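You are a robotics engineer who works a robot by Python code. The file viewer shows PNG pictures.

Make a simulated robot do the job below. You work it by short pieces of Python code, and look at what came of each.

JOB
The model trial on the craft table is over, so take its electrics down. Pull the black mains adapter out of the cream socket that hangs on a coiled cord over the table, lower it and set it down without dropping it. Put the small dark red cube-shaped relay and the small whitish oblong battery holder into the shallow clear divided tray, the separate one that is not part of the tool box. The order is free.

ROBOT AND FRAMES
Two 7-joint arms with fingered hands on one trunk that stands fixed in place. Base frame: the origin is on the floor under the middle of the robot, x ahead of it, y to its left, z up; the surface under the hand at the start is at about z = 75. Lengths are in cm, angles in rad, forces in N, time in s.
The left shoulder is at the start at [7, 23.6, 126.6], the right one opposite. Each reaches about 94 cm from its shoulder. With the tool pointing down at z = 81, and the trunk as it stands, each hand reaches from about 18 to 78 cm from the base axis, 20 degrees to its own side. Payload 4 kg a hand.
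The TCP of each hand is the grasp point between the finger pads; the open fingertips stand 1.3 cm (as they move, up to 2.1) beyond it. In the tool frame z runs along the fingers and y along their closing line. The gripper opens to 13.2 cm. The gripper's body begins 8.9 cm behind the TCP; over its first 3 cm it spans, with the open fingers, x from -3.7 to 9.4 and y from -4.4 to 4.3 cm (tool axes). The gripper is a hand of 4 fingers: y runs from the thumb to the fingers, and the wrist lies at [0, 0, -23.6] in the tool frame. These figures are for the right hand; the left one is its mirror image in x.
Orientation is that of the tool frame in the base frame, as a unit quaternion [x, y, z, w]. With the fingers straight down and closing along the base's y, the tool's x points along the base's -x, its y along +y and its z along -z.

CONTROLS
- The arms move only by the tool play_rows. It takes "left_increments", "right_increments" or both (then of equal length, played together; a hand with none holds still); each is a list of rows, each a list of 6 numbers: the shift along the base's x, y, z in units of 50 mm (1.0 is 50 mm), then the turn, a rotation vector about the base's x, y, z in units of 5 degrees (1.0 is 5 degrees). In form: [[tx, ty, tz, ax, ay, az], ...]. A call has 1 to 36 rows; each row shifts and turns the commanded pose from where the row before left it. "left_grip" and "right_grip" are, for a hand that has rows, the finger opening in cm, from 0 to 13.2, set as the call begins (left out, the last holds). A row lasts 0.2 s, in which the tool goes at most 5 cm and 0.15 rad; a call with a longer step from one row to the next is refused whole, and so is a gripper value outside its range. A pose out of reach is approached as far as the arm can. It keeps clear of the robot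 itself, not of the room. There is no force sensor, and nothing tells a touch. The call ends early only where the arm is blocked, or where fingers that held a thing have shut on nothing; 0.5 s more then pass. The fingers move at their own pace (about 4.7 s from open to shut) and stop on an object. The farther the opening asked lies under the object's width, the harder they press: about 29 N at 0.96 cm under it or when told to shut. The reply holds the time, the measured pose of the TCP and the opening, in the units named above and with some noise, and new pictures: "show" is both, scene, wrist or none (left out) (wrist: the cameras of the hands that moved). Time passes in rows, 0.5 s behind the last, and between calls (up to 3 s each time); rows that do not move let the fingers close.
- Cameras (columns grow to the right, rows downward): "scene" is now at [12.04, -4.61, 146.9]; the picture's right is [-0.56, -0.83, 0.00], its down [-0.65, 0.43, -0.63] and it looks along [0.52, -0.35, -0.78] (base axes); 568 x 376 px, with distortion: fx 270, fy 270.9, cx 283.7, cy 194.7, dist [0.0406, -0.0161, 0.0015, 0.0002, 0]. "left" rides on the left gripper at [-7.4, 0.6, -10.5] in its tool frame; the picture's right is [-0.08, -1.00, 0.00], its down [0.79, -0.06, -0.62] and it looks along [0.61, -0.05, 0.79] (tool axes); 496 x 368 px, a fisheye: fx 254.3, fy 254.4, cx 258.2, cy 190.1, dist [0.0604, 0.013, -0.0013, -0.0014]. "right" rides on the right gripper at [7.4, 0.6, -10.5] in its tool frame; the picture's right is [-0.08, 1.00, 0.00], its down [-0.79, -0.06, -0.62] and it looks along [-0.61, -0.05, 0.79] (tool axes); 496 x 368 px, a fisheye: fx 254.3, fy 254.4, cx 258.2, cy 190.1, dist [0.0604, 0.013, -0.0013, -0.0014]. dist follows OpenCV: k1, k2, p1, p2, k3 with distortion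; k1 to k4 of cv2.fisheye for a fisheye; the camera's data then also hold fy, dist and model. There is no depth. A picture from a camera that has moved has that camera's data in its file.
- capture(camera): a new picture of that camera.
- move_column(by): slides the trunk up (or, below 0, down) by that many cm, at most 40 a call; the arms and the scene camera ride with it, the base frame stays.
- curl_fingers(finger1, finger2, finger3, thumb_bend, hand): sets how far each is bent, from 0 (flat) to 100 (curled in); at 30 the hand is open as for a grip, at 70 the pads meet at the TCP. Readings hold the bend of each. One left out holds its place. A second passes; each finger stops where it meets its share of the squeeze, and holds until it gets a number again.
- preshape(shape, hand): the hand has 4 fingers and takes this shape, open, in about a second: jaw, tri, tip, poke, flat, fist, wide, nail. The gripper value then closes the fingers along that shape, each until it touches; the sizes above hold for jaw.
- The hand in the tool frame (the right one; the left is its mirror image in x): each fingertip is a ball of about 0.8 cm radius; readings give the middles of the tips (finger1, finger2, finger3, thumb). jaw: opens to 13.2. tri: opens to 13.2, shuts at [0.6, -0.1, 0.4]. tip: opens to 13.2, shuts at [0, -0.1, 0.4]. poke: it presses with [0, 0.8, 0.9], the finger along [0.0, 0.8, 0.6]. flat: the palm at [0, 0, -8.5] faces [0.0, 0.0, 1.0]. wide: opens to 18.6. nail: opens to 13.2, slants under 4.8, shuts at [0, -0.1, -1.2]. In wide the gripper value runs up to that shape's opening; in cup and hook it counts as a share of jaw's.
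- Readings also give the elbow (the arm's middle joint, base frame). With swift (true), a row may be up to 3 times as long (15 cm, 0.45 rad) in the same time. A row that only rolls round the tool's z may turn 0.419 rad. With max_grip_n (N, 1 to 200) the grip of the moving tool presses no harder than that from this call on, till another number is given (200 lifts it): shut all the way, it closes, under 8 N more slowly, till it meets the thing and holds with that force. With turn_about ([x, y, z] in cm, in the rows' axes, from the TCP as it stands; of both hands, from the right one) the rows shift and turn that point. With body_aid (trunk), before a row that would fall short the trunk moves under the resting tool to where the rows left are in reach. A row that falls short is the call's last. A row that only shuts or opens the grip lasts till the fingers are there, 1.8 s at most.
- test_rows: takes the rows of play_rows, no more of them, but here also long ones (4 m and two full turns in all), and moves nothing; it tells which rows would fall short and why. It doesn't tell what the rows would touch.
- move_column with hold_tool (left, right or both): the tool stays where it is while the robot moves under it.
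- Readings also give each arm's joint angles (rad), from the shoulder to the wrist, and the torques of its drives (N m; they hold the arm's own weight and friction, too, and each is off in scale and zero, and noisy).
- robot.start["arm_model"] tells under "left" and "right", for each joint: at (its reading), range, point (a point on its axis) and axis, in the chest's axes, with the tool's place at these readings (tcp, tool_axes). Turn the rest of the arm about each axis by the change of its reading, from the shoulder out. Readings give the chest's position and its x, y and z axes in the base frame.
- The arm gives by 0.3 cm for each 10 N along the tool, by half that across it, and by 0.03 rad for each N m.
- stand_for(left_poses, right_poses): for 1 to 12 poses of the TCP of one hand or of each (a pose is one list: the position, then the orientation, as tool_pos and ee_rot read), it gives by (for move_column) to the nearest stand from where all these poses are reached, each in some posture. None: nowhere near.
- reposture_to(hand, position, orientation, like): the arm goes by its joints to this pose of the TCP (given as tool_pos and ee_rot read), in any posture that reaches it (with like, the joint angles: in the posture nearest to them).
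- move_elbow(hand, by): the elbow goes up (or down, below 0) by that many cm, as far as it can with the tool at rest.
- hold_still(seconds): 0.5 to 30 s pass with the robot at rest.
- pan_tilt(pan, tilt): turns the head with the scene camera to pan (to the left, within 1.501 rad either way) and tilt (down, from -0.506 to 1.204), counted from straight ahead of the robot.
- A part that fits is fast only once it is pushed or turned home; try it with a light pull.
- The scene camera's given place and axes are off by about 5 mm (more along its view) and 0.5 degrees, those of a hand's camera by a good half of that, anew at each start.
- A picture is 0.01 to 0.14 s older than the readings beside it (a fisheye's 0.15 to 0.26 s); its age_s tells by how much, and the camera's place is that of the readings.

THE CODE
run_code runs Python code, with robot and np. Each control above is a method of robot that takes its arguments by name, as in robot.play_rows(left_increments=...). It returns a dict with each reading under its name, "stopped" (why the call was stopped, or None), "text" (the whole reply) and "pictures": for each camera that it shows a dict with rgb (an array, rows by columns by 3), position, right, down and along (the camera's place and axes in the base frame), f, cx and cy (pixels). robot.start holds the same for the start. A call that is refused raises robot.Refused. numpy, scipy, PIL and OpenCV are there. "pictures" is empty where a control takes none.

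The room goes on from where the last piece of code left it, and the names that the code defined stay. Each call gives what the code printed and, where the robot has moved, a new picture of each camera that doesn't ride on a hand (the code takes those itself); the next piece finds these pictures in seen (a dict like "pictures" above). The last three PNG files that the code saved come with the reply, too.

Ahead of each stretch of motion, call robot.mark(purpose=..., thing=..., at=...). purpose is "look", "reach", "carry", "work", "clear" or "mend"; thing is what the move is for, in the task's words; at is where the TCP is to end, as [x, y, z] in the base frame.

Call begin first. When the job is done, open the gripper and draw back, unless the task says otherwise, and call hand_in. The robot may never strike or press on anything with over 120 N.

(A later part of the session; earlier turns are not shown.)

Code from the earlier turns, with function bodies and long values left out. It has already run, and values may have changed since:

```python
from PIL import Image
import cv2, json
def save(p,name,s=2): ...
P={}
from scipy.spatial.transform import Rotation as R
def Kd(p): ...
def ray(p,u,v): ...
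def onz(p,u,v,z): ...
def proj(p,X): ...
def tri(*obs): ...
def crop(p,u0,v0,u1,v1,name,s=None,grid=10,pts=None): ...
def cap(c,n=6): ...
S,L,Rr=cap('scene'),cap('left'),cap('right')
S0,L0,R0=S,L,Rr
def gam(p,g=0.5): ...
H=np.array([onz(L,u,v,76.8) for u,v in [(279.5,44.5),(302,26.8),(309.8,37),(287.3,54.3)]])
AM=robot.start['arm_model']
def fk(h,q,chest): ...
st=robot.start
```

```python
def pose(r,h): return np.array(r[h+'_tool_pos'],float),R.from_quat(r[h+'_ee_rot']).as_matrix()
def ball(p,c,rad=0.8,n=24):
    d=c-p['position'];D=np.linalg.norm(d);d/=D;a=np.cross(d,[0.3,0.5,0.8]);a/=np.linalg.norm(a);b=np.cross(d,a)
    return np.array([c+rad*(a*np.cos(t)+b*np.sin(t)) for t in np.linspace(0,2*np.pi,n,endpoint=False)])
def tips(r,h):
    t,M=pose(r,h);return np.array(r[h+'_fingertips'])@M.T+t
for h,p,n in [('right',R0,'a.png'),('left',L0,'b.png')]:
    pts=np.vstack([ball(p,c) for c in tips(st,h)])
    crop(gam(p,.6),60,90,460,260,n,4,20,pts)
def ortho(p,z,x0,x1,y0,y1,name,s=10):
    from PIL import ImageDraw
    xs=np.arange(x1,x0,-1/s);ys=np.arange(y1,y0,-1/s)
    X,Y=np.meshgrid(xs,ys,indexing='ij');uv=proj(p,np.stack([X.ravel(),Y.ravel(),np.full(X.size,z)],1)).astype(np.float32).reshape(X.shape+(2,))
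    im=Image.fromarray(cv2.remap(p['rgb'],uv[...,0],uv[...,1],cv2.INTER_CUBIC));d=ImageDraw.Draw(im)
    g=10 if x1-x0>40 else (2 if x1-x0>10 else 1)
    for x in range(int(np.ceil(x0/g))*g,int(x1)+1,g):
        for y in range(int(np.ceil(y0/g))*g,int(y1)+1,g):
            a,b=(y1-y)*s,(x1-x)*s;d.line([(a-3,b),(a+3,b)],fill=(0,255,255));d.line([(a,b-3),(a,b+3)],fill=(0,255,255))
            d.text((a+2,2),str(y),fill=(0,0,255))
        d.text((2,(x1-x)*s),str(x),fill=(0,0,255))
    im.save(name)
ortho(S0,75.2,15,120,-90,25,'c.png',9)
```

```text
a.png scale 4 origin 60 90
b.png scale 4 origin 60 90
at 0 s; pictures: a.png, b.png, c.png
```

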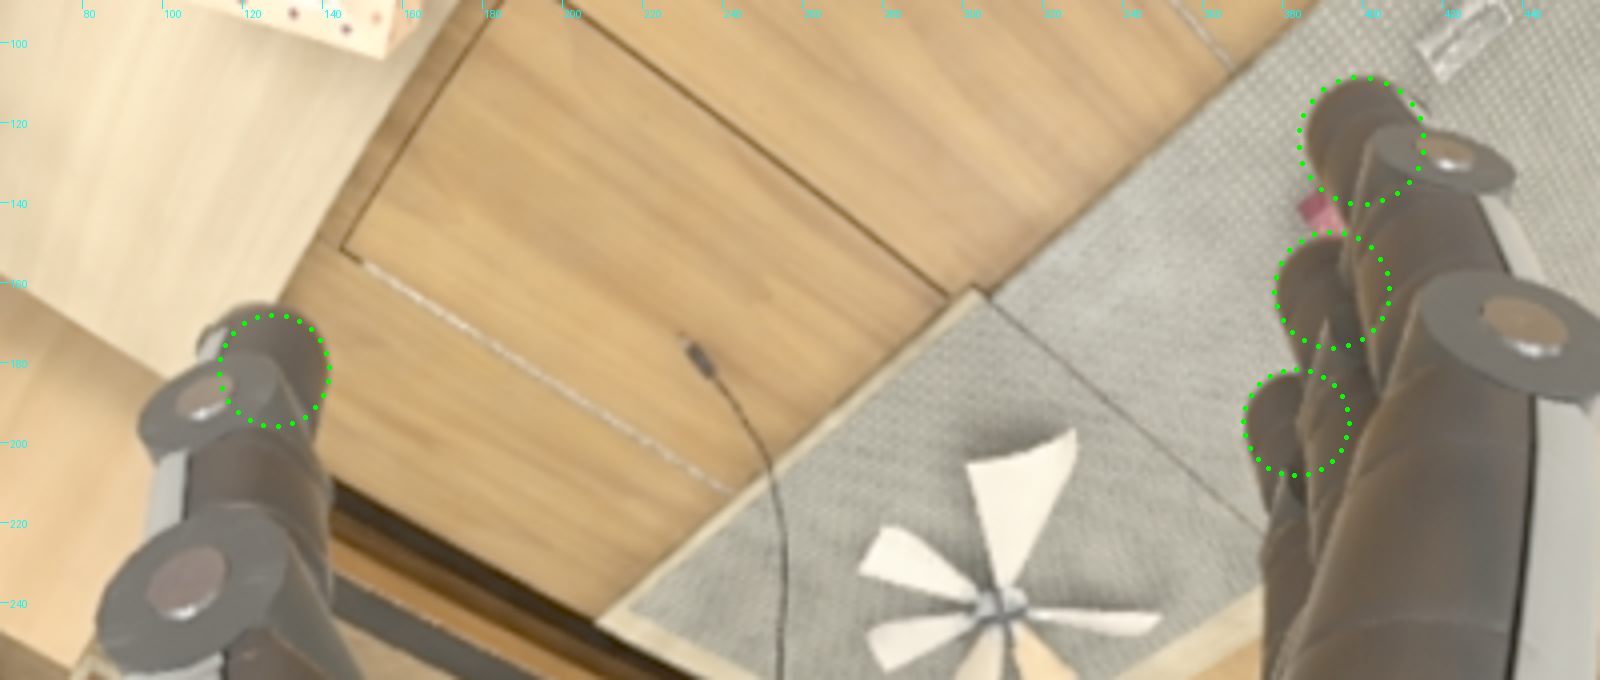

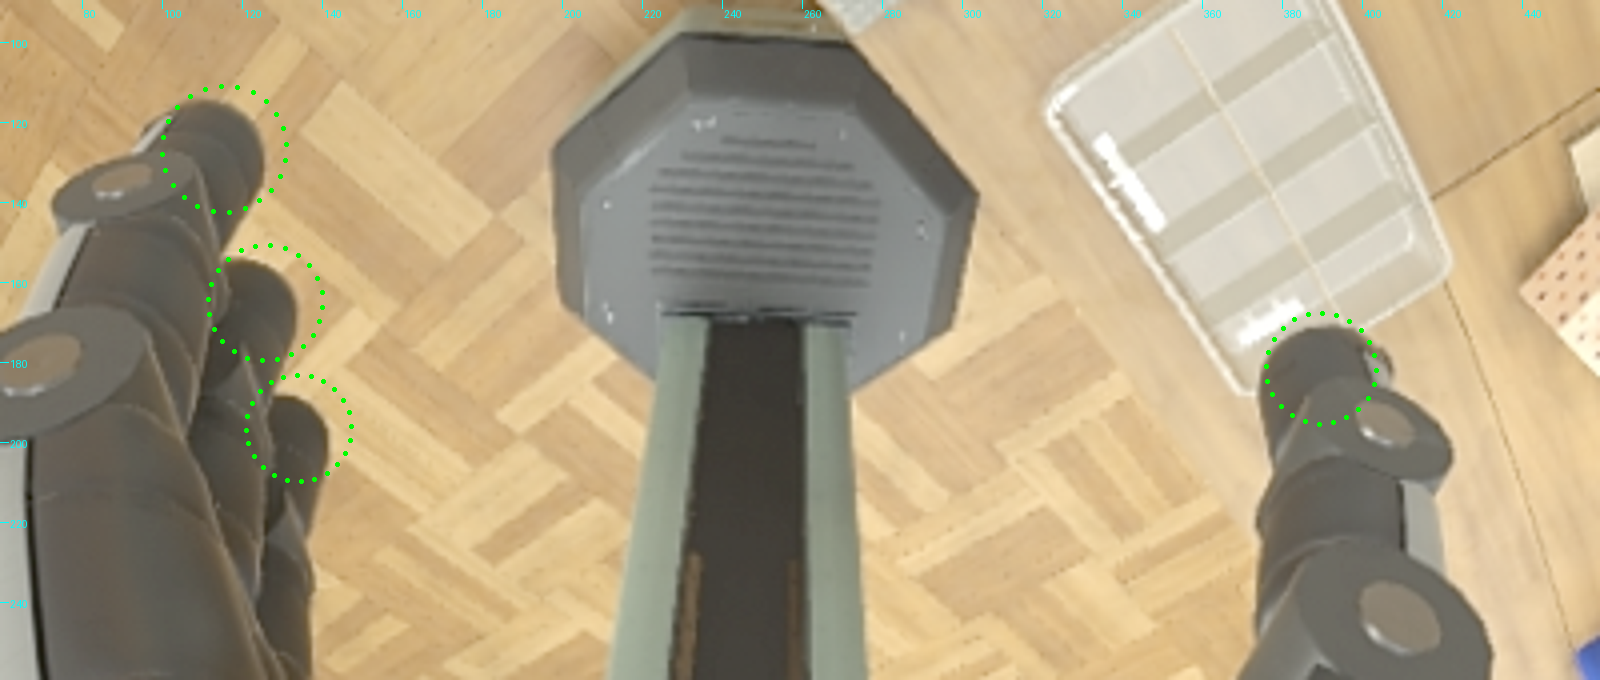

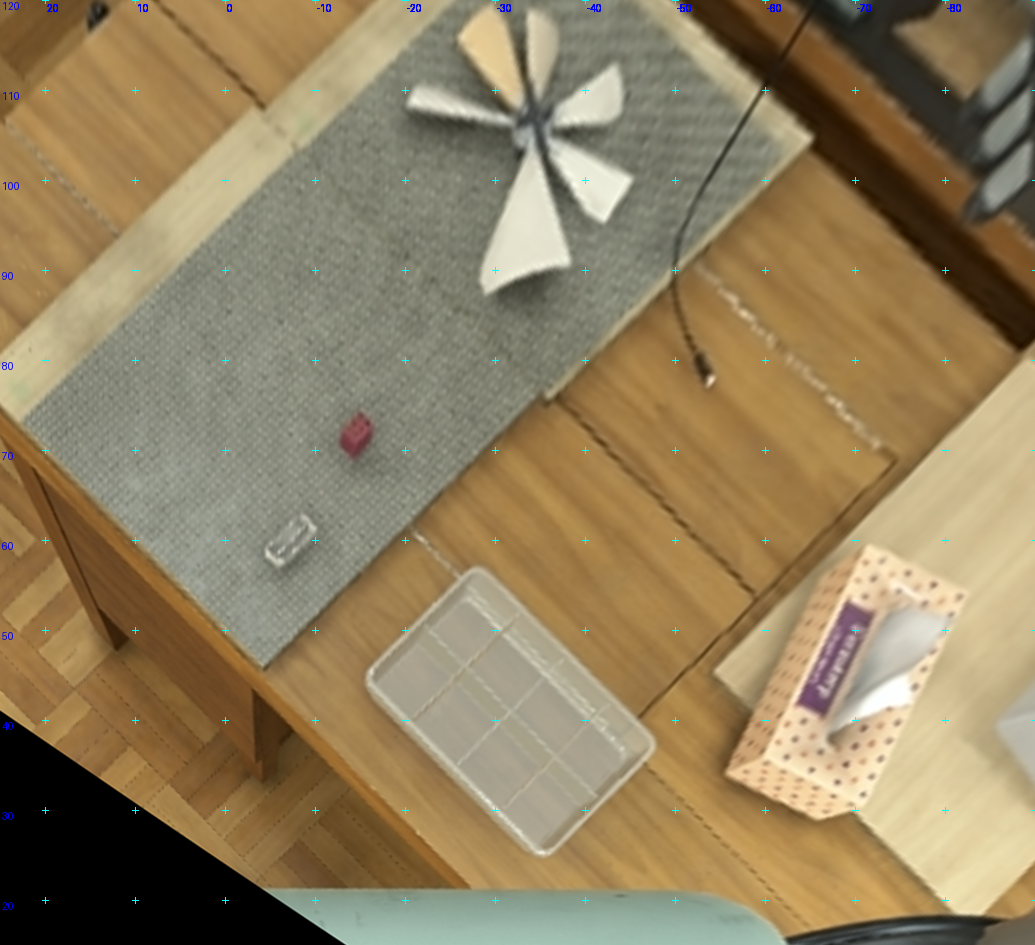

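```python
def ori(az,pitch):
    a,p=np.radians(az),np.radians(pitch)
    z=np.array([np.cos(p)*np.cos(a),np.cos(p)*np.sin(a),-np.sin(p)]);y=np.array([-np.sin(a),np.cos(a),0]);return np.stack([np.cross(y,z),y,z],1)
def PQ(p,M): return [float(x) for x in p]+[float(x) for x in R.from_matrix(M).as_quat()]
from scipy.optimize import least_squares
def ik(h,p,M,chest,q0):
    rg=np.array(AM[h]['range']);q0=np.array(q0)
    def f(q):
        t,Mq,_=fk(h,q,chest);return np.r_[t-p,20*R.from_matrix(Mq@M.T).as_rotvec(),0.3*(q-q0)]
    s=least_squares(f,np.clip(q0,rg[:,0]+.01,rg[:,1]-.01),bounds=(rg[:,0],rg[:,1]));return s.x,np.linalg.norm(s.fun[:6])
Ma=ori(11,45)
poses=[PQ([73,-52.5,102.7],Ma),PQ([83,-50.6,102.7],Ma),PQ([83,-50.6,85],Ma),PQ([70,-48,77.7],Ma),PQ([70.7,-14.4,77.5],ori(45,90)),PQ([40,-25,77.5],ori(45,90))]
print(robot.stand_for(right_poses=poses)['text'])
for dz in [-10,-15,-20]:
    q=st['right_joint angles'];print(dz)
    for ps in poses:
        ch=np.array(st['chest position'])+[0.4,-0.3,dz-0.5]
        q,e=ik('right',np.array(ps[:3]),R.from_quat(ps[3:]).as_matrix(),ch,q);print(q,round(e,2),fk('right',q,ch)[2][3])
```

```text
by: None
-10
[-0.77  2.11  0.53  1.33 -0.51  0.34  0.29] 0.01 [ 22.61 -52.73 128.2 ]
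[-1.11  2.41  0.64  0.85 -0.38  0.55  0.41] 0.01 [ 32.65 -45.58 126.21]
[-1.15  2.56  0.03  1.12  0.21  0.15  0.91] 4.62 [ 35.25 -42.57 125.41]
[-1.15  2.4   0.    1.43  0.31 -0.04  0.69] 1.06 [ 32.09 -47.06 124.  ]
[-1.15  2.57  0.7   1.64 -0.54  0.19  0.32] 11.93 [ 35.93 -40.91 126.52]
[-1.02  2.49  0.52  2.24 -0.77 -0.02  0.55] 0.0 [ 33.1  -43.41 129.16]
-15
[-0.69  2.14  0.53  1.29 -0.59  0.41  0.29] 0.0 [ 22.31 -52.01 125.14]
[-1.04  2.44  0.62  0.79 -0.45  0.62  0.4 ] 0.01 [ 32.6  -44.63 123.21]
[-1.15  2.55  0.06  1.01  0.23  0.29  0.92] 2.11 [ 35.05 -42.91 120.33]
[-1.04  2.43 -0.08  1.47  0.34  0.01  0.73] 0.01 [ 31.38 -46.65 121.94]
[-1.15  2.57  0.81  1.59 -0.68  0.24  0.29] 10.14 [ 35.96 -40.7  121.8 ]
[-0.93  2.39  0.64  2.29 -0.94  0.07  0.56] 0.01 [ 30.29 -45.97 125.25]
-20
[-0.64  2.19  0.54  1.23 -0.66  0.48  0.28] 0.0 [ 22.34 -50.92 122.14]
[-1.    2.5   0.6   0.7  -0.5   0.72  0.4 ] 0.01 [ 32.97 -43.09 119.88]
[-1.15  2.51  0.18  0.89  0.16  0.47  0.85] 0.21 [ 34.58 -43.64 115.16]
[-0.88  2.37 -0.05  1.54  0.2   0.07  0.67] 0.01 [ 28.42 -48.02 119.78]
[-1.15  2.57  0.94  1.55 -0.83  0.28  0.26] 8.91 [ 35.96 -40.48 117.13]
[-0.9   2.29  0.82  2.32 -1.13  0.18  0.56] 0.01 [ 27.96 -48.19 120.17]
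at 0 s; pictures: scene
```

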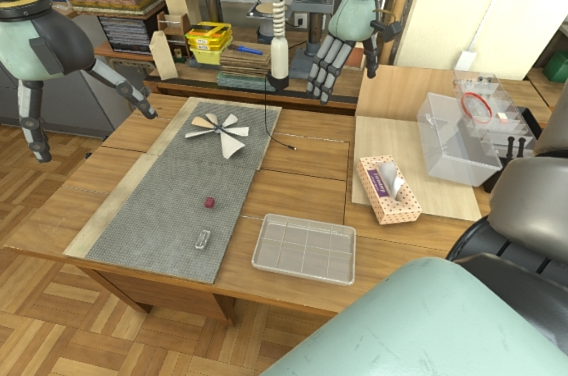

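```python
for ps in poses: print(np.round(ps[:3]),robot.stand_for(right_poses=[ps])['text'])
print(robot.stand_for(right_poses=poses[:4])['text'])
LP={'holder':([59.1,-7,77.5],ori(-45,90)),'trayA':([44.5,-20.5,77.5],ori(45,90)),'trayA0':([44.5,-20.5,77.5],ori(-45,90)),'trayB':([39.7,-25.2,77.5],ori(45,90)),'trayC':([50.3,-26.2,77.5],ori(-135,90)),'trayC0':([50.3,-26.2,77.5],ori(-45,90)),'relay':([70.7,-14.4,77.8],ori(45,90)),'relay2':([70.7,-14.4,77.8],ori(-45,90)),'relay3':([70.7,-14.4,77.8],ori(-45,75))}
for k,(p,M) in LP.items():
    print(k,robot.stand_for(left_poses=[PQ(p,M)])['text'])
    for dz in [0,-10,-20]:
        ch=np.array(st['chest position'])+[0.4,-0.3,dz-0.5]
        q,e=ik('left',np.array(p),M,ch,st['left_joint angles']);print('   ',dz,q,round(e,2),fk('left',q,ch)[2][3])
```

```text
[ 73. -52. 103.] by: 0.0
[ 83. -51. 103.] by: 0.0
[ 83. -51.  85.] by: -20.0
[ 70. -48.  78.] by: -20.0
[ 71. -14.  78.] by: -20.0
[ 40. -25.  78.] by: 0.0
by: None
holder by: -20.0
    0 [ 1.56 -0.34 -2.5   0.86 -0.78  0.54 -2.49] 0.01 [ 39.5   10.1  123.37]
    -10 [ 1.79 -0.26 -2.37  1.07 -0.87  0.57 -2.47] 0.0 [ 40.05  12.29 121.27]
    -20 [ 1.98 -0.22 -2.29  1.15 -0.96  0.68 -2.48] 0.0 [ 38.73  13.44 117.79]
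trayA by: -20.0
    0 [ 1.14 -0.4  -1.56  0.81 -1.39 -0.4  -1.18] 0.6 [ 35.37   6.91 113.51]
    -10 [ 1.47 -0.4  -1.72  1.03 -1.43 -0.02 -0.92] 0.17 [ 37.96   6.96 112.89]
    -20 [ 1.82 -0.4  -1.81  1.18 -1.35  0.34 -0.77] 0.03 [ 37.35   7.03 113.29]
trayA0 by: -20.0
    0 [ 1.15 -0.4  -1.59  0.82 -1.38 -0.37 -2.74] 0.61 [ 35.52   6.92 113.83]
    -10 [ 1.49 -0.4  -1.75  1.05 -1.4   0.01 -2.47] 0.2 [ 38.02   6.98 113.42]
    -20 [ 1.85 -0.4  -1.84  1.2  -1.31  0.38 -2.31] 0.08 [ 37.19   7.05 114.01]
trayB by: None
    0 [ 1.03 -0.4  -1.48  0.95 -1.39 -0.56 -1.11] 2.37 [ 33.95   6.92 110.75]
    -10 [ 1.36 -0.4  -1.59  1.15 -1.45 -0.2  -0.82] 2.22 [ 37.47   6.93 109.93]
    -20 [ 1.71 -0.4  -1.64  1.27 -1.41  0.15 -0.67] 2.08 [ 37.85   6.95 110.41]
trayC by: None
    0 [ 1.78 -0.4  -2.57  1.29 -0.14  0.36 -3.  ] 14.06 [ 38.55   8.26 130.13]
    -10 [ 2.   -0.4  -2.53  1.35 -0.05  0.52 -3.  ] 11.61 [ 36.85   8.19 127.  ]
    -20 [ 2.22 -0.4  -2.47  1.39 -0.03  0.67 -3.  ] 9.28 [ 33.65   8.05 123.25]
trayC0 by: None
    0 [ 1.09 -0.4  -1.41  0.71 -1.22 -0.53 -3.  ] 4.53 [ 34.88   6.95 112.44]
    -10 [ 1.41 -0.4  -1.61  0.87 -1.33 -0.14 -2.68] 4.01 [ 37.71   6.93 111.16]
    -20 [ 1.71 -0.4  -1.71  0.98 -1.32  0.19 -2.51] 3.78 [ 37.89   6.97 110.12]
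relay by: None
    0 [ 1.42 -0.4  -2.57  0.47 -0.6   0.6  -0.97] 6.41 [ 37.94   8.24 118.97]
    -10 [ 1.64 -0.4  -2.57  0.59 -0.62  0.76 -0.9 ] 5.1 [ 38.79   8.25 115.77]
    -20 [ 1.84 -0.4  -2.57  0.66 -0.62  0.91 -0.84] 4.52 [ 38.26   8.26 112.01]
relay2 by: None
    0 [ 1.42 -0.4  -2.57  0.47 -0.6   0.6  -2.54] 6.41 [ 37.94   8.24 118.97]
    -10 [ 1.64 -0.4  -2.57  0.59 -0.62  0.76 -2.47] 5.1 [ 38.79   8.25 115.77]
    -20 [ 1.84 -0.4  -2.57  0.66 -0.62  0.91 -2.41] 4.52 [ 38.26   8.26 112.01]
relay3 by: None
    0 [ 1.38 -0.4  -2.57  0.43 -0.51  0.53 -2.53] 2.37 [ 37.61   8.24 117.67]
    -10 [ 1.61 -0.4  -2.54  0.57 -0.58  0.65 -2.46] 0.92 [ 38.74   8.19 115.04]
    -20 [ 1.82 -0.4  -2.53  0.66 -0.61  0.79 -2.4 ] 0.3 [ 38.28   8.17 111.65]
at 0 s; pictures: scene
```

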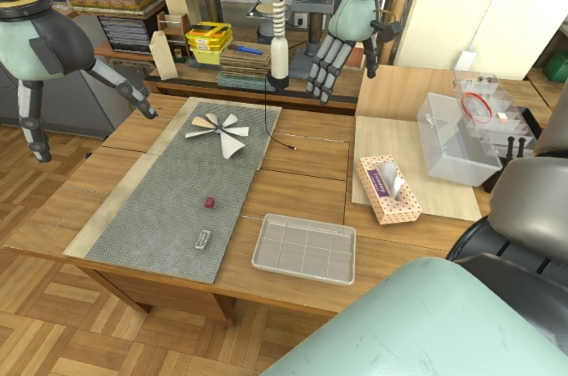

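```python
RP={'pre':([73,-52.5,102.7],Ma),'grasp':([83,-50.6,102.7],Ma),'pull':([83,-50.6,88],Ma),'down':([70,-48,77.7],Ma),
'relay':([70.7,-14.4,77.8],ori(45,90)),'relay2':([70.7,-14.4,77.8],ori(-45,90)),'relayup':([70.7,-14.4,87],ori(45,90)),'trayA':([44.5,-20.5,77.5],ori(45,90)),'trayB':([39.7,-25.2,77.5],ori(45,90)),'holder':([59.1,-7,77.5],ori(-45,90)),'holder2':([59.1,-7,77.5],ori(135,90))}
for dz in [-10,-15,-20,-25]:
    print(dz)
    for k,(p,M) in RP.items():
        ch=np.array(st['chest position'])+[0.4,-0.3,dz-0.5]
        q,e=ik('right',np.array(p),M,ch,[1.8,0.3,-2.0,1.2,-1.0,0.5,0.8]);print('   ',k,q,round(e,2),fk('right',q,ch)[2][3])
```

```text
-10
    pre [ 2.11  1.14 -2.12  1.28 -0.78  0.24  0.08] 0.01 [ 22.69 -54.16 123.67]
    grasp [ 1.95  0.77 -2.25  0.79 -0.59  0.49  0.2 ] 0.0 [ 32.89 -46.   124.54]
    pull [ 1.66  0.78 -2.18  0.77 -0.35  0.4   0.22] 0.01 [ 33.96 -46.26 116.89]
    down [ 1.62  1.13 -2.22  1.39 -0.19  0.01  0.16] 0.01 [ 24.53 -54.05 115.28]
    relay [ 1.7  -0.02 -2.57  0.77 -0.84  0.77  0.23] 0.02 [ 42.11 -21.32 118.38]
    relay2 [ 1.59 -0.04 -2.31  0.53 -1.16  0.64  1.48] 0.03 [ 42.04 -20.13 114.89]
    relayup [ 1.89 -0.   -2.57  0.87 -0.9   0.85  0.23] 0.02 [ 41.14 -21.91 124.83]
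    trayA [ 1.88  0.66 -2.25  2.07 -1.03  0.    0.54] 0.01 [ 35.54 -43.01 123.39]
    trayB [ 1.91  0.85 -2.29  2.23 -1.07 -0.09  0.49] 0.01 [ 31.28 -48.28 122.68]
    holder [ 1.64  0.21 -1.95  1.3  -1.23  0.16  1.89] 0.01 [ 41.97 -27.95 117.55]
    holder2 [ 1.95 -0.01 -2.57  1.44 -0.61  0.49 -0.86] 0.01 [ 40.56 -21.66 126.83]
-15
    pre [ 2.2   1.1  -2.13  1.23 -0.87  0.28  0.08] 0.01 [ 22.93 -53.44 120.78]
    grasp [ 2.03  0.72 -2.29  0.73 -0.64  0.57  0.2 ] 0.01 [ 33.1  -44.76 121.82]
    pull [ 1.77  0.8  -2.2   0.81 -0.44  0.41  0.21] 0.0 [ 33.35 -46.72 114.72]
    down [ 1.73  1.19 -2.2   1.47 -0.33  0.01  0.15] 0.01 [ 22.83 -54.95 112.09]
    relay [ 1.81 -0.   -2.56  0.84 -0.87  0.81  0.24] 0.02 [ 41.7  -21.84 117.15]
    relay2 [ 1.67 -0.01 -2.25  0.58 -1.25  0.62  1.44] 0.02 [ 42.09 -20.88 113.05]
    relayup [ 1.97 -0.01 -2.57  0.86 -0.97  0.93  0.18] 0.02 [ 40.39 -21.56 122.33]
    trayA [ 1.98  0.69 -2.19  2.12 -1.11  0.09  0.56] 0.01 [ 34.1  -43.91 120.99]
    trayB [ 2.01  0.89 -2.22  2.29 -1.17  0.02  0.52] 0.01 [ 29.6  -49.19 119.83]
    holder [ 1.73  0.22 -1.93  1.35 -1.28  0.23  1.91] 0.01 [ 41.63 -28.45 115.8 ]
    holder2 [ 2.05  0.02 -2.53  1.49 -0.65  0.55 -0.86] 0.01 [ 39.33 -22.44 125.2 ]
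-20
    pre [ 2.29  1.04 -2.16  1.16 -0.94  0.35  0.07] 0.01 [ 23.41 -52.27 118.26]
    grasp [ 2.09  0.65 -2.38  0.63 -0.66  0.69  0.23] 0.01 [ 33.66 -42.85 118.9 ]
    pull [ 1.87  0.79 -2.22  0.82 -0.52  0.44  0.21] 0.0 [ 32.98 -46.61 112.28]
    down [ 1.84  1.23 -2.15  1.52 -0.47  0.02  0.14] 0.01 [ 21.46 -55.53 108.47]
    relay [ 1.9  -0.   -2.57  0.88 -0.91  0.86  0.22] 0.02 [ 41.02 -21.89 115.28]
    relay2 [ 1.76 -0.01 -2.26  0.6  -1.31  0.68  1.42] 0.02 [ 41.81 -20.91 111.07]
    relayup [ 2.01 -0.04 -2.57  0.78 -1.11  1.01  0.06] 0.05 [ 39.78 -20.45 118.76]
    trayA [ 2.07  0.72 -2.13  2.15 -1.19  0.2   0.58] 0.01 [ 32.57 -44.57 118.38]
    trayB [ 2.11  0.92 -2.14  2.32 -1.27  0.15  0.54] 0.01 [ 27.97 -49.82 116.77]
    holder [ 1.82  0.23 -1.92  1.37 -1.34  0.3   1.92] 0.01 [ 41.05 -28.64 113.91]
    holder2 [ 2.15  0.04 -2.5   1.51 -0.69  0.62 -0.87] 0.01 [ 37.85 -23.02 123.24]
-25
    pre [ 2.38  0.95 -2.22  1.06 -1.    0.44  0.06] 0.0 [ 24.07 -50.5  116.1 ]
    grasp [ 2.13  0.56 -2.54  0.5  -0.6   0.87  0.33] 0.02 [ 34.51 -40.48 115.39]
    pull [ 1.96  0.76 -2.25  0.79 -0.59  0.5   0.2 ] 0.0 [ 32.89 -45.95 109.68]
    down [ 1.93  1.25 -2.1   1.54 -0.6   0.03  0.14] 0.01 [ 20.56 -55.81 104.67]
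    relay [ 1.98 -0.02 -2.57  0.86 -0.99  0.94  0.17] 0.02 [ 40.27 -21.45 112.66]
    relay2 [ 1.86 -0.04 -2.36  0.61 -1.33  0.81  1.41] 0.03 [ 41.2  -20.22 109.04]
    relayup [ 2.03 -0.09 -2.57  0.65 -1.3   1.08 -0.13] 0.47 [ 39.34 -18.97 114.43]
    trayA [ 2.16  0.74 -2.07  2.16 -1.27  0.32  0.57] 0.01 [ 31.05 -44.95 115.59]
    trayB [ 2.2   0.94 -2.06  2.33 -1.35  0.29  0.55] 0.01 [ 26.5  -50.13 113.63]
    holder [ 1.91  0.22 -1.9   1.37 -1.39  0.38  1.91] 0.01 [ 40.26 -28.51 111.87]
    holder2 [ 2.24  0.04 -2.49  1.52 -0.71  0.71 -0.88] 0.01 [ 36.08 -23.21 121.09]
at 0 s; pictures: none, as the robot has not moved
```

```python
ch=np.array(st['chest position'])+[0.4,-0.3,-13.5]
ax=np.array([np.cos(np.radians(11)),np.sin(np.radians(11)),0])
pre=np.array([83.5,-50.6,102.6])-11.5*ax;print(pre)
q1,e=ik('right',pre,Ma,ch,[1.8,0.3,-2.0,1.2,-1.0,0.5,0.8]);print(q1,e)
q0=np.array(st['right_joint angles'])
for t in np.linspace(0,1,11):
    p,M,pts=fk('right',q0+(q1-q0)*t,ch);print(round(t,1),p,M[:,2],pts[3],pts[5])
```

```text
[ 72.21 -52.79 102.6 ]
[ 2.17  1.15 -2.11  1.28 -0.85  0.25  0.07] 0.006925726486014038
0.0 [ 49.99 -44.9  105.59] [ 0.01 -0.   -1.  ] [ 20.04 -46.14 136.79] [ 49.82 -44.84 129.21]
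0.1 [ 47.6  -54.05 107.62] [ 0.16  0.02 -0.99] [ 13.42 -49.78 135.65] [ 43.79 -54.6  130.94]
0.2 [ 44.75 -60.96 106.59] [ 0.29  0.06 -0.95] [  8.1  -52.88 132.38] [ 37.9  -62.43 129.16]
0.3 [ 43.12 -65.12 103.02] [ 0.39  0.12 -0.91] [  4.75 -55.35 127.71] [ 33.83 -67.84 124.58]
0.4 [ 43.75 -66.45  98.22] [ 0.47  0.18 -0.86] [  3.73 -57.13 122.56] [ 32.62 -70.63 118.65]
0.5 [ 46.78 -65.28  93.72] [ 0.52  0.24 -0.82] [  4.95 -58.19 117.91] [ 34.39 -70.94 113.03]
0.6 [ 51.64 -62.33  90.77] [ 0.56  0.29 -0.78] [  7.98 -58.55 114.6 ] [ 38.48 -69.2  109.16]
0.7 [ 57.39 -58.57  90.06] [ 0.58  0.32 -0.75] [ 12.09 -58.26 113.23] [ 43.75 -66.06 107.85]
0.8 [ 63.15 -55.11  91.79] [ 0.6   0.31 -0.74] [ 16.38 -57.39 114.05] [ 49.01 -62.32 109.3 ]
0.9 [ 68.26 -52.93  95.96] [ 0.64  0.25 -0.73] [ 19.96 -56.02 116.95] [ 53.26 -58.74 113.27]
1.0 [ 72.21 -52.79 102.6 ] [ 0.69  0.13 -0.71] [ 22.07 -54.25 121.51] [ 55.82 -55.98 119.32]
at 0 s; pictures: none, as the robot has not moved
```

```python
def brief(r,h='right'):
    print('t',r['t'],'stopped',r['stopped']);
    for k in ['tool_pos','ee_rot','finger_gap','bend','fingertips','joint angles','joint torques']: print(' ',k,r[h+'_'+k])
    print('  chest',r['chest position'])
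robot.mark(purpose='reach',thing='black mains adapter',at=[82.8,-50.7,102.6])
r=robot.reposture_to(hand='right',position=[72.2,-52.8,115.6],orientation=PQ(pre,Ma)[3:],like=[2.17,1.1,-2.15,1.28,-0.85,0.25,0.07])
print(r['text'])
if not r['stopped']:
    r=robot.move_column(by=-13);brief(r)
    r=robot.preshape(shape='tip',hand='right');brief(r)
R1=cap('right');S1=cap('scene');r1=r
save(gam(R1,.7),'a.png',2);crop(gam(S1,.7),230,20,430,200,'b.png',5,20)
```

```text
t: 6.1
left_tool_pos: [56.05, 0.04, 121.88]
left_ee_rot: [-0.001, 1.0, 0.002, -0.001]
left_finger_gap: 13.18
left_shape: jaw
left_bend: [30.0, 30.0, 30.0, 30.0]
left_fingertips: [[-2.28, 7.46, 0.5], [0.05, 7.39, 0.51], [2.26, 7.38, 0.47], [-0.01, -7.53, 0.41]]
left_joint angles: [2.379, -0.047, -2.119, 1.194, -1.405, 0.951, -2.054]
left_joint torques: [21.33, 5.55, 3.21, -5.67, 0.03, 0.07, 0.21]
left_elbow: [32.09, 19.25, 150.36]
right_tool_pos: [72.4, -53.05, 115.5]
right_ee_rot: [-0.09, 0.92, 0.035, 0.38]
right_finger_gap: 13.18
right_shape: jaw
right_bend: [30.0, 30.0, 30.0, 30.0]
right_fingertips: [[2.31, 7.34, 0.51], [0.05, 7.44, 0.55], [-2.28, 7.41, 0.51], [-0.03, -7.48, 0.38]]
right_joint angles: [2.178, 1.145, -2.119, 1.279, -0.845, 0.248, 0.063]
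right_joint torques: [15.74, -8.62, 9.55, -2.39, 1.4, 0.06, 0.01]
right_elbow: [21.87, -53.88, 134.91]
trunk travel left (down, up): [-74.6, 19.4]
chest position: [0.47, -0.26, 126.48]
chest axes: [[1.0, 0.0, -0.0037], [0.0, 1.0, 0.0022], [0.0037, -0.0022, 1.0]]
head pan, tilt: [-0.59, 0.885]
t 8.3 stopped None
  tool_pos [72.3, -52.95, 102.63]
  ee_rot [-0.088, 0.92, 0.037, 0.381]
  finger_gap 13.18
  bend [30.0, 30.0, 30.0, 30.0]
  fingertips [[2.31, 7.34, 0.51], [0.05, 7.44, 0.55], [-2.28, 7.41, 0.51], [-0.03, -7.48, 0.38]]
  joint angles [2.173, 1.145, -2.114, 1.278, -0.845, 0.251, 0.063]
  joint torques [15.37, -8.65, 9.43, -3.04, 1.44, -0.03, -0.04]
  chest [0.27, -0.25, 113.71]
t 9.2 stopped None
  tool_pos [72.2, -53.0, 102.43]
  ee_rot [-0.089, 0.92, 0.038, 0.38]
  finger_gap 13.19
  bend [4.0, 30.0, 4.0, 27.0]
  fingertips [[2.23, 10.05, -1.01], [0.05, 7.44, 0.55], [-2.27, 10.01, -1.01], [0.01, -7.63, 0.42]]
  joint angles [2.171, 1.145, -2.114, 1.278, -0.843, 0.251, 0.063]
  joint torques [16.07, -8.37, 9.27, -2.85, 1.44, 0.03, -0.03]
  chest [0.32, -0.27, 113.7]
b.png scale 5 origin 230 20
at 9 s; pictures: scene, a.png, b.png
```

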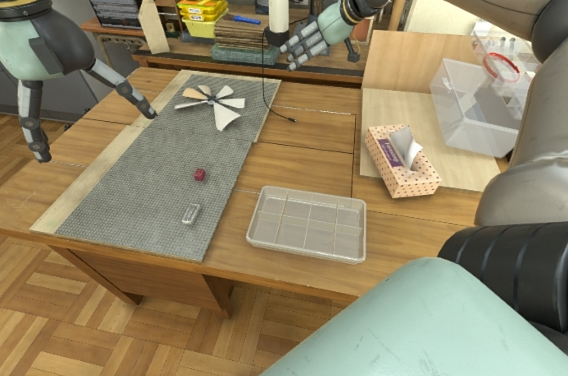

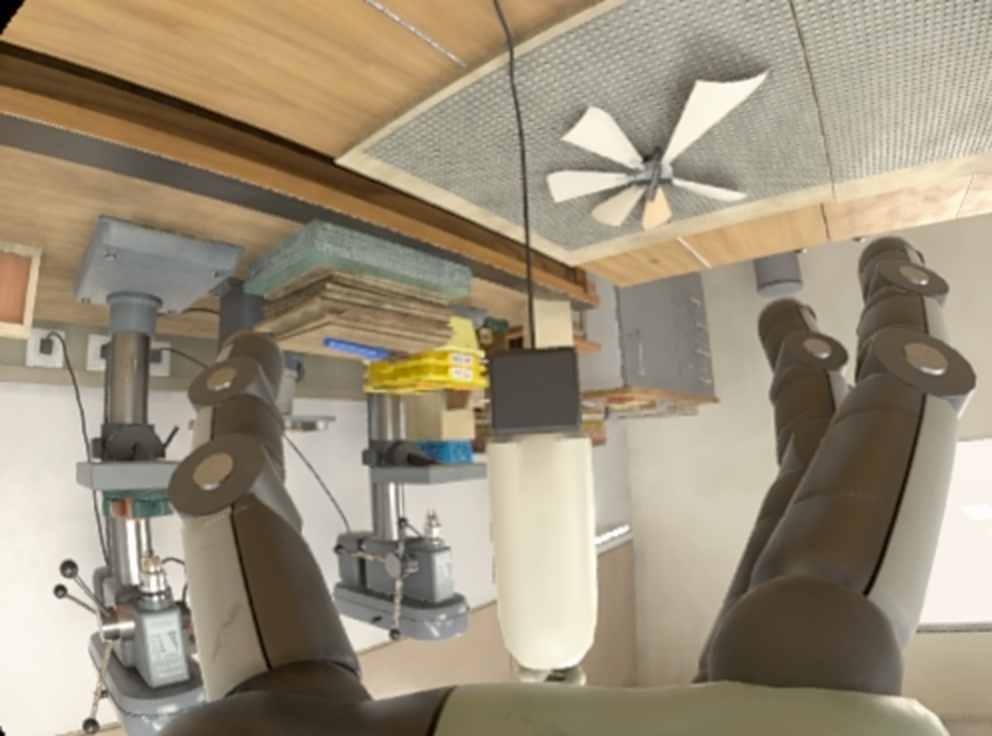

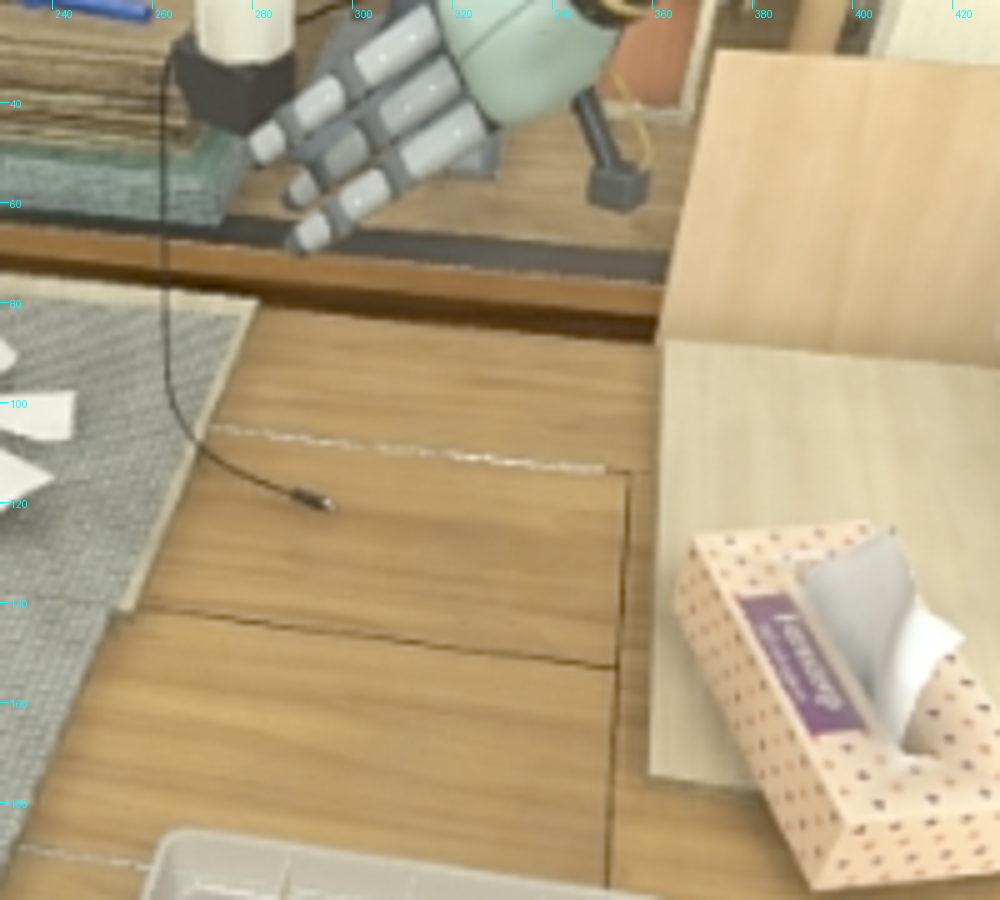

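```python
crop(gam(R1,.6),230,160,310,240,'a.png',12,5)
crop(gam(S1,.6),255,10,300,55,'b.png',20,5)
print(R1['position'],R1['along'])
```

```text
a.png scale 12 origin 230 160
b.png scale 20 origin 255 10
[ 59.9 -54.7 104.7] [ 0.98  0.14 -0.12]
at 9 s; pictures: a.png, b.png
```

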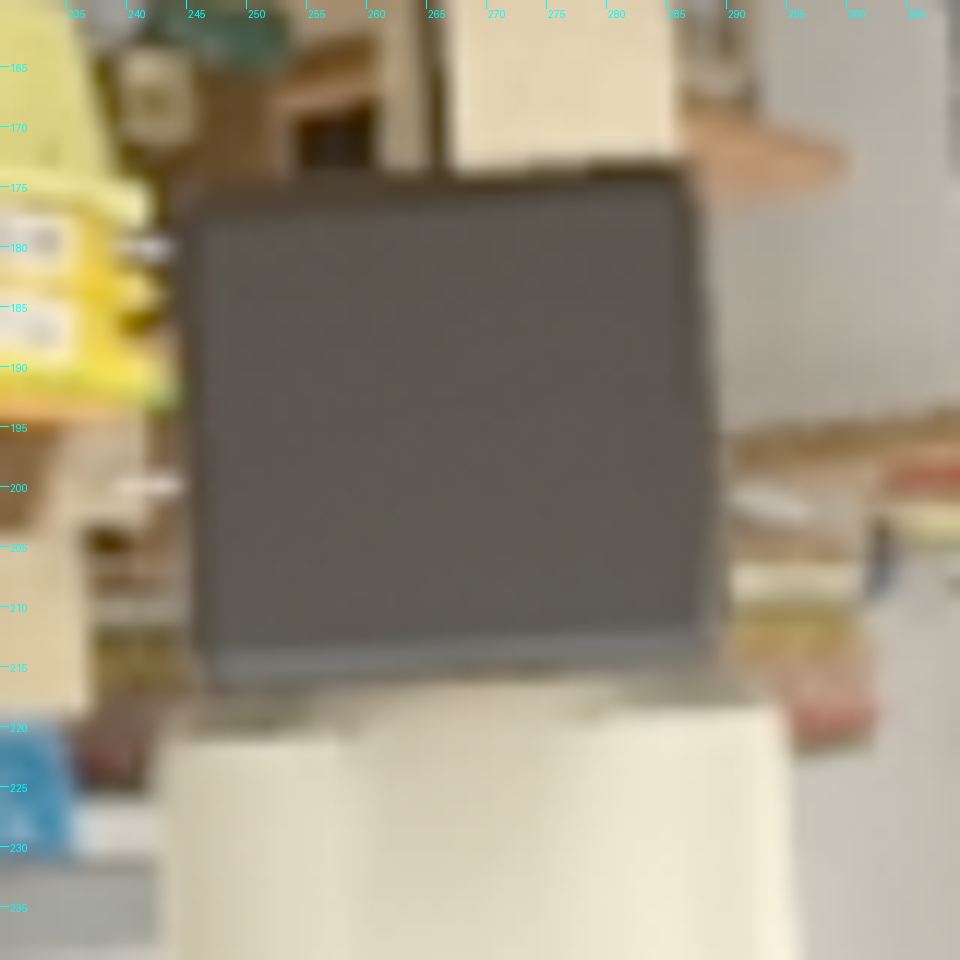

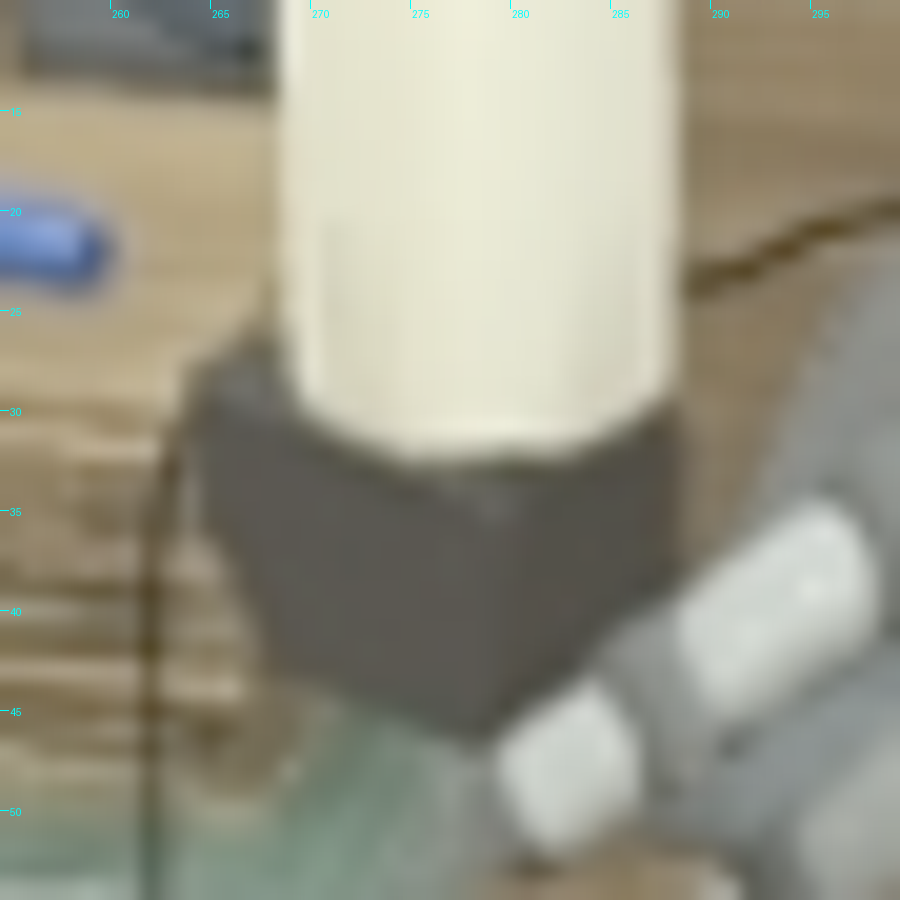

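```python
A=[tri((R1,290,214.5),(R0,249,276.7),(S1,279.3,34),(S0,279.7,79.3)),tri((R1,287.2,172.5),(R0,248.8,261.8),(S1,279,46.8),(S0,279.7,90.3)),
   tri((R1,243.6,175.3),(R0,229.3,264.5),(S0,288.2,85.6)),tri((R1,245.6,217),(R0,228.5,279),(S1,288.6,29.5),(S0,288.3,75))]
for a in A: print(a)
print('hand only',tri((R1,290,214.5),(R0,249,276.7)),tri((R1,287.2,172.5),(R0,248.8,261.8)))
print('cord',tri((R1,265.5,165),(S1,262,50)))
print('socket',tri((R1,268.5,219),(S1,278.7,28.5),(S0,279.3,73),(R0,242,286)))
def onplane(p,u,v,X0,n):
    o,r_=ray(p,u,v);return o+r_*((X0-o)@n)/(r_@n)
for u,v in [(290,214.5),(287.2,172.5),(243.6,175.3),(245.6,217)]: print(onplane(R1,u,v,np.array([81.3,-51,102]),ax))
for u,v in [(242.3,230),(295.5,230),(271,335)]: print(onplane(R1,u,v,np.array([83.4,-50.5,102]),ax))
ny=np.array([-ax[1],ax[0],0])
for u,v in [(279.3,34),(279,46.8),(268.3,42.5),(264.7,35),(263.8,28.5)]: print('side',onplane(S1,u,v,A[0][0],ny))
```

```text
(array([ 80.67, -48.99, 103.99]), [0.27, 0.58, 0.52, 0.31])
(array([ 80.94, -49.04, 100.41]), [0.2, 0.7, 0.34, 0.51])
(array([ 81.62, -52.8 , 100.57]), [0.08, 0.55, 0.56])
(array([ 81.38, -52.7 , 104.  ]), [0.23, 0.49, 0.38, 0.32])
hand only (array([ 81.24, -48.98, 104.27]), [0.07, 0.07]) (array([ 81.55, -49.01, 100.63]), [0.23, 0.23])
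cord (array([ 90.16, -48.85,  96.93]), [0.88, 0.88])
socket (array([ 83.22, -50.49, 104.33]), [0.16, 0.56, 0.17, 0.58])
[ 80.91 -49.   104.24]
[ 80.91 -48.99 100.61]
[ 81.63 -52.72 100.6 ]
[ 81.64 -52.73 104.22]
[ 83.87 -52.91 105.38]
[ 82.92 -48.03 105.68]
[ 83.46 -50.81 115.82]
side [ 80.52 -49.02 103.49]
side [ 80.7  -48.99 100.14]
side [ 85.12 -48.13 100.  ]
side [ 86.53 -47.86 101.6 ]
side [ 86.77 -47.81 103.22]
at 9 s; pictures: none, as the robot has not moved
```

```python
from scipy.spatial.transform import Slerp
from scipy.interpolate import PchipInterpolator
def rows_from(p0,M0,Ps,Ms):
    rows=[];p=np.array(p0,float);M=M0
    for pn,Mn in zip(Ps,Ms):
        rows.append([float(x) for x in np.r_[(pn-p)/5,np.degrees(R.from_matrix(Mn@M.T).as_rotvec())/5]]);p,M=pn,Mn
    return rows
def line(p0,M0,p1,M1,n,ease=True):
    t=np.arange(1,n+1)/n
    if ease: t=0.35*t+0.65*(3*t**2-2*t**3)
    rv=R.from_matrix(M1@M0.T).as_rotvec()
    return [np.array(p0)+(np.array(p1)-p0)*s for s in t],[R.from_rotvec(rv*s).as_matrix()@M0 for s in t]
def go(p1,M1,n,grip=None,ease=True,**kw):
    global r
    p0,M0=pose(r,'right')
    rows=rows_from(p0,M0,*line(p0,M0,p1,M1 if M1 is not None else M0,n,ease))
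    if grip is not None: kw['right_grip']=grip
    r=robot.play_rows(right_increments=rows,**kw);brief(r);return r
robot.mark(purpose='reach',thing='black mains adapter',at=[82.7,-50.5,103.0])
go([82.7,-50.52,102.95],Ma,11,grip=6.6)
R2=cap('right');S2=cap('scene');r2=r
print(tips(r,'right'))
save(gam(R2,.7),'a.png',2);crop(gam(S2,.7),230,0,350,100,'b.png',8,10)
```

```text
t 12.4 stopped None
  tool_pos [82.68, -50.38, 103.08]
  ee_rot [-0.089, 0.92, 0.038, 0.38]
  finger_gap 6.69
  bend [2.0, 50.0, 2.0, 49.0]
  fingertips [[2.35, 10.14, -1.06], [-0.02, 4.06, 0.55], [-2.2, 10.07, -1.05], [0.04, -4.35, 0.41]]
  joint angles [1.965, 0.761, -2.098, 0.74, -0.759, 0.466, 0.07]
  joint torques [21.96, -3.89, 6.27, -4.68, 1.27, 0.08, -0.05]
  chest [0.63, -0.19, 113.68]
[[ 78.36 -40.89 102.2 ]
 [ 82.29 -46.32 102.71]
 [ 81.54 -40.35 105.4 ]
 [ 83.77 -54.6  102.75]]
b.png scale 8 origin 230 0
at 12 s; pictures: scene, a.png, b.png
```

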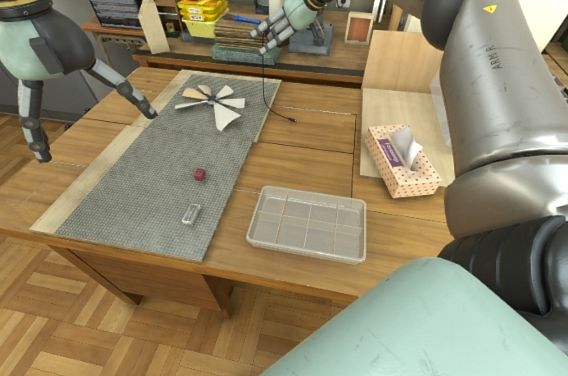

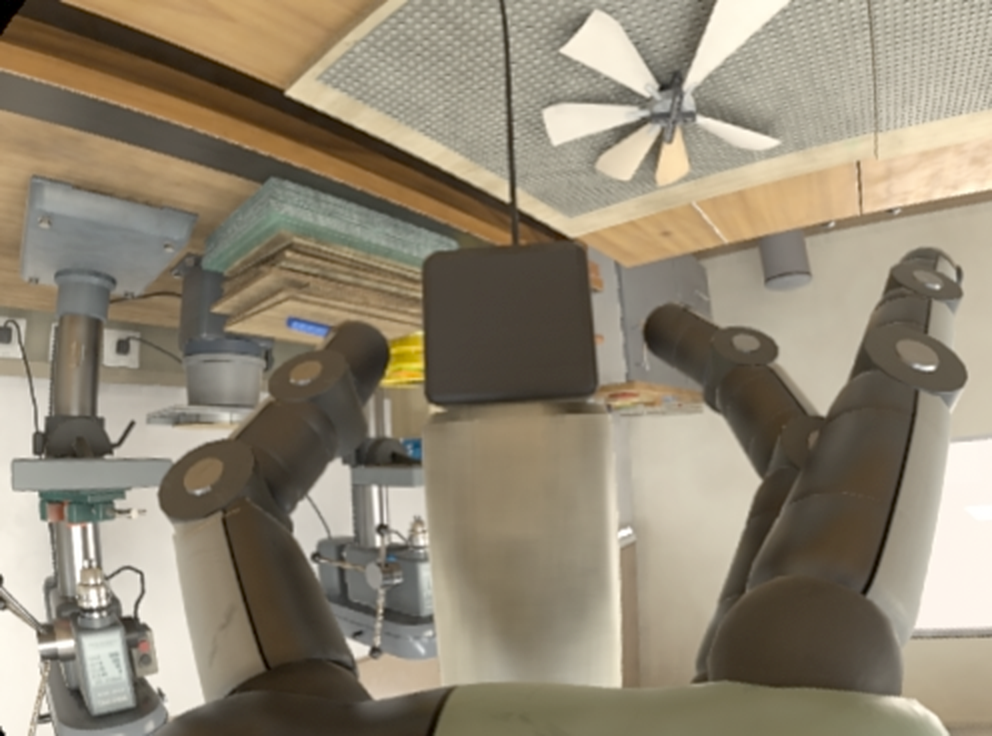

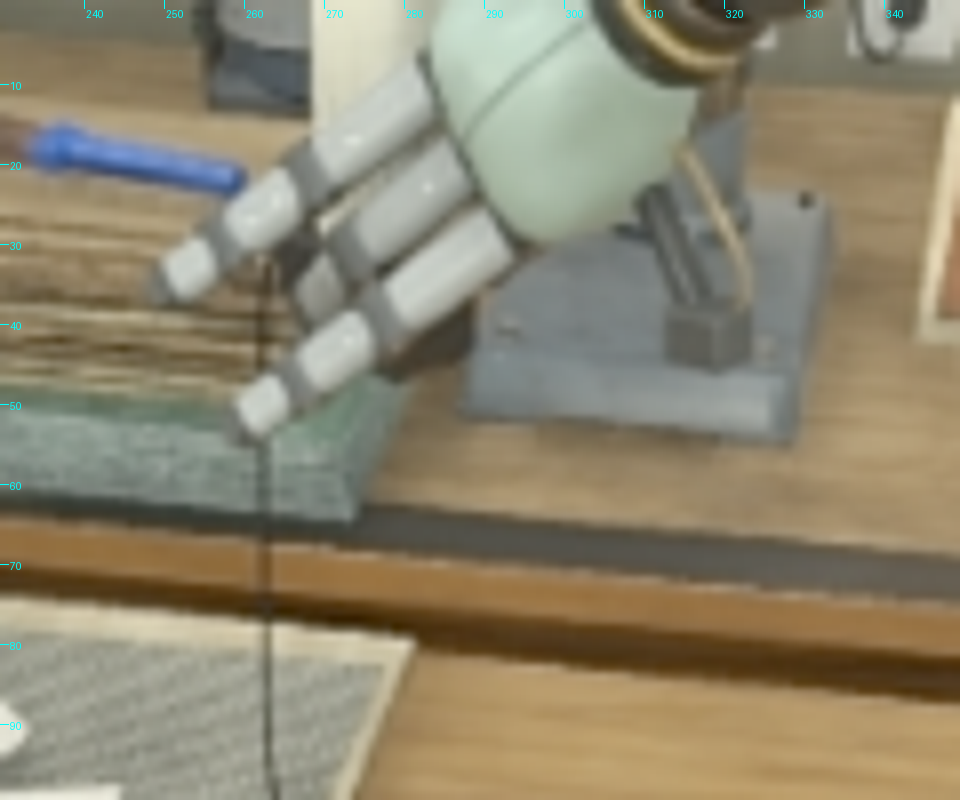

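```python
for (a,b) in [((290,214.5),(299.5,198)),((287.2,172.5),(292.5,119.5)),((243.6,175.3),(210.5,125)),((245.6,217),(212.7,202.5))]:
    print(tri((R1,*a),(R2,*b)))
pts=np.vstack([ball(R2,c) for c in tips(r,'right')]+[[[81.05,-49,104.23],[81.05,-49,100.6],[81.75,-52.72,100.6],[81.75,-52.72,104.23]]])
crop(gam(R2,.6),140,100,380,240,'a.png',5,10,pts)
rr=[robot.capture(camera='right') for i in range(4)]
print(rr[0].keys())
for x in rr: print(x.get('right_tool_pos'),x.get('right_joint torques'),x['pictures']['right']['position'])
```

```text
(array([ 81.22, -48.84, 104.29]), [0.09, 0.09])
(array([ 81.22, -48.84, 100.55]), [0.06, 0.06])
(array([ 81.94, -52.69, 100.54]), [0.0, 0.0])
(array([ 82.47, -52.67, 104.24]), [0.03, 0.03])
a.png scale 5 origin 140 100
dict_keys(['stopped', 'text', 'taken', 'pictures'])
None None [ 70.21 -52.25 105.28]
None None [ 70.21 -52.25 105.28]
None None [ 70.21 -52.25 105.28]
None None [ 70.21 -52.25 105.28]
at 12 s; pictures: a.png
```

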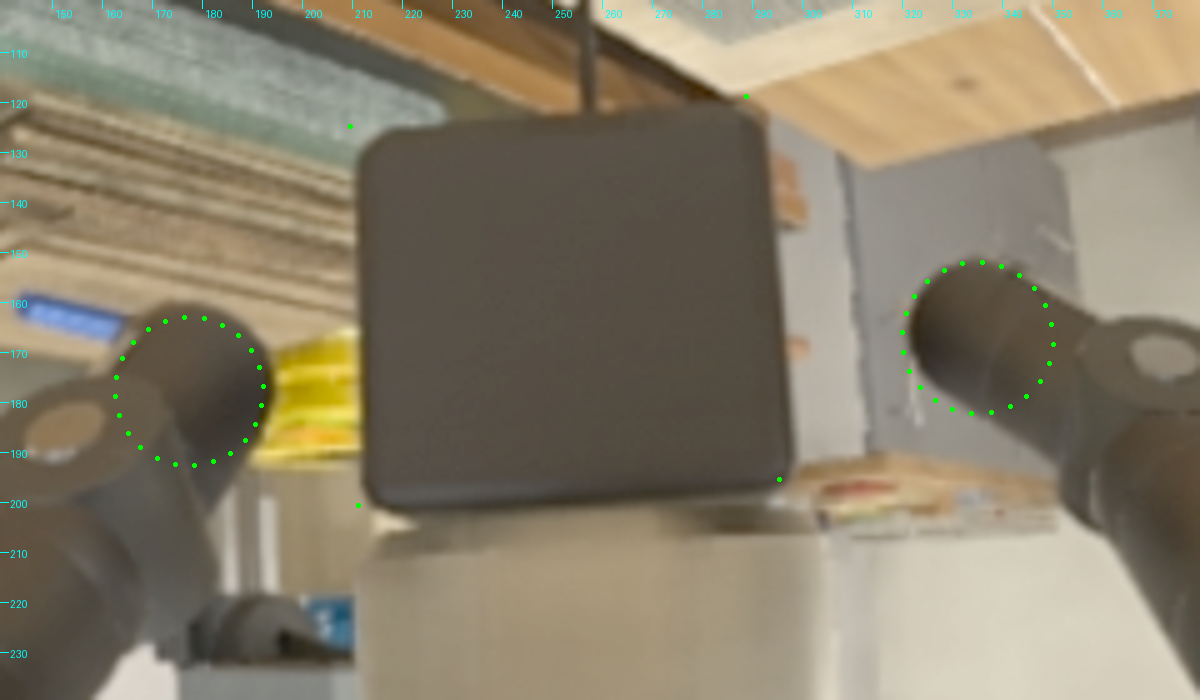

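```python
def rel(d,n,grip=None,rot=(0,0,0),pre0=0,post0=0,ease=False,**kw):
    global r
    t=np.arange(0,n+1)/n
    if ease: t=0.35*t+0.65*(3*t**2-2*t**3)
    rows=[[0.]*6]*pre0+[[float(x) for x in np.r_[np.array(d)/5,np.array(rot)/5]*s] for s in np.diff(t)]+[[0.]*6]*post0
    if grip is not None: kw['right_grip']=grip
    r=robot.play_rows(right_increments=rows,**kw);brief(r);return r
rel(0.4*ax+[0,0,-0.2],2,grip=0,post0=7)
R3=cap('right');r3=r;print(tips(r,'right'))
save(gam(R3,.7),'a.png',2)
if 3.2<r['right_finger_gap']<4.2:
    robot.mark(purpose='work',thing='black mains adapter',at=[83.1,-50.3,93])
    rel([0,0,-3],6)
    R4=cap('right');S4=cap('scene');r4=r
    save(gam(R4,.7),'b.png',2);crop(gam(S4,.7),230,0,350,100,'c.png',8,10)
```

```text
t 14.7 stopped None
  tool_pos [83.25, -50.32, 102.73]
  ee_rot [-0.089, 0.92, 0.039, 0.38]
  finger_gap 3.45
  bend [14.0, 60.0, 14.0, 60.0]
  fingertips [[2.34, 8.91, -0.22], [-0.01, 2.49, 0.51], [-2.32, 8.96, -0.11], [0.0, -2.55, 0.32]]
  joint angles [1.951, 0.742, -2.101, 0.707, -0.752, 0.483, 0.07]
  joint torques [22.33, -3.77, 6.19, -4.94, 1.5, 0.04, -0.1]
  chest [0.66, -0.2, 113.68]
[[ 79.75 -41.92 101.27]
 [ 83.13 -47.8  102.39]
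 [ 83.05 -41.23 104.48]
 [ 83.96 -52.78 102.49]]
t 16.5 stopped None
  tool_pos [83.09, -50.37, 99.95]
  ee_rot [-0.089, 0.92, 0.038, 0.38]
  finger_gap 3.45
  bend [26.0, 60.0, 26.0, 60.0]
  fingertips [[2.31, 7.8, 0.39], [-0.01, 2.49, 0.51], [-2.3, 7.76, 0.22], [0.0, -2.55, 0.32]]
  joint angles [1.901, 0.775, -2.072, 0.756, -0.712, 0.433, 0.073]
  joint torques [22.31, -3.58, 6.57, -4.37, 1.63, 0.08, -0.01]
  chest [0.64, -0.2, 113.68]
c.png scale 8 origin 230 0
at 17 s; pictures: scene, a.png, b.png, c.png
```

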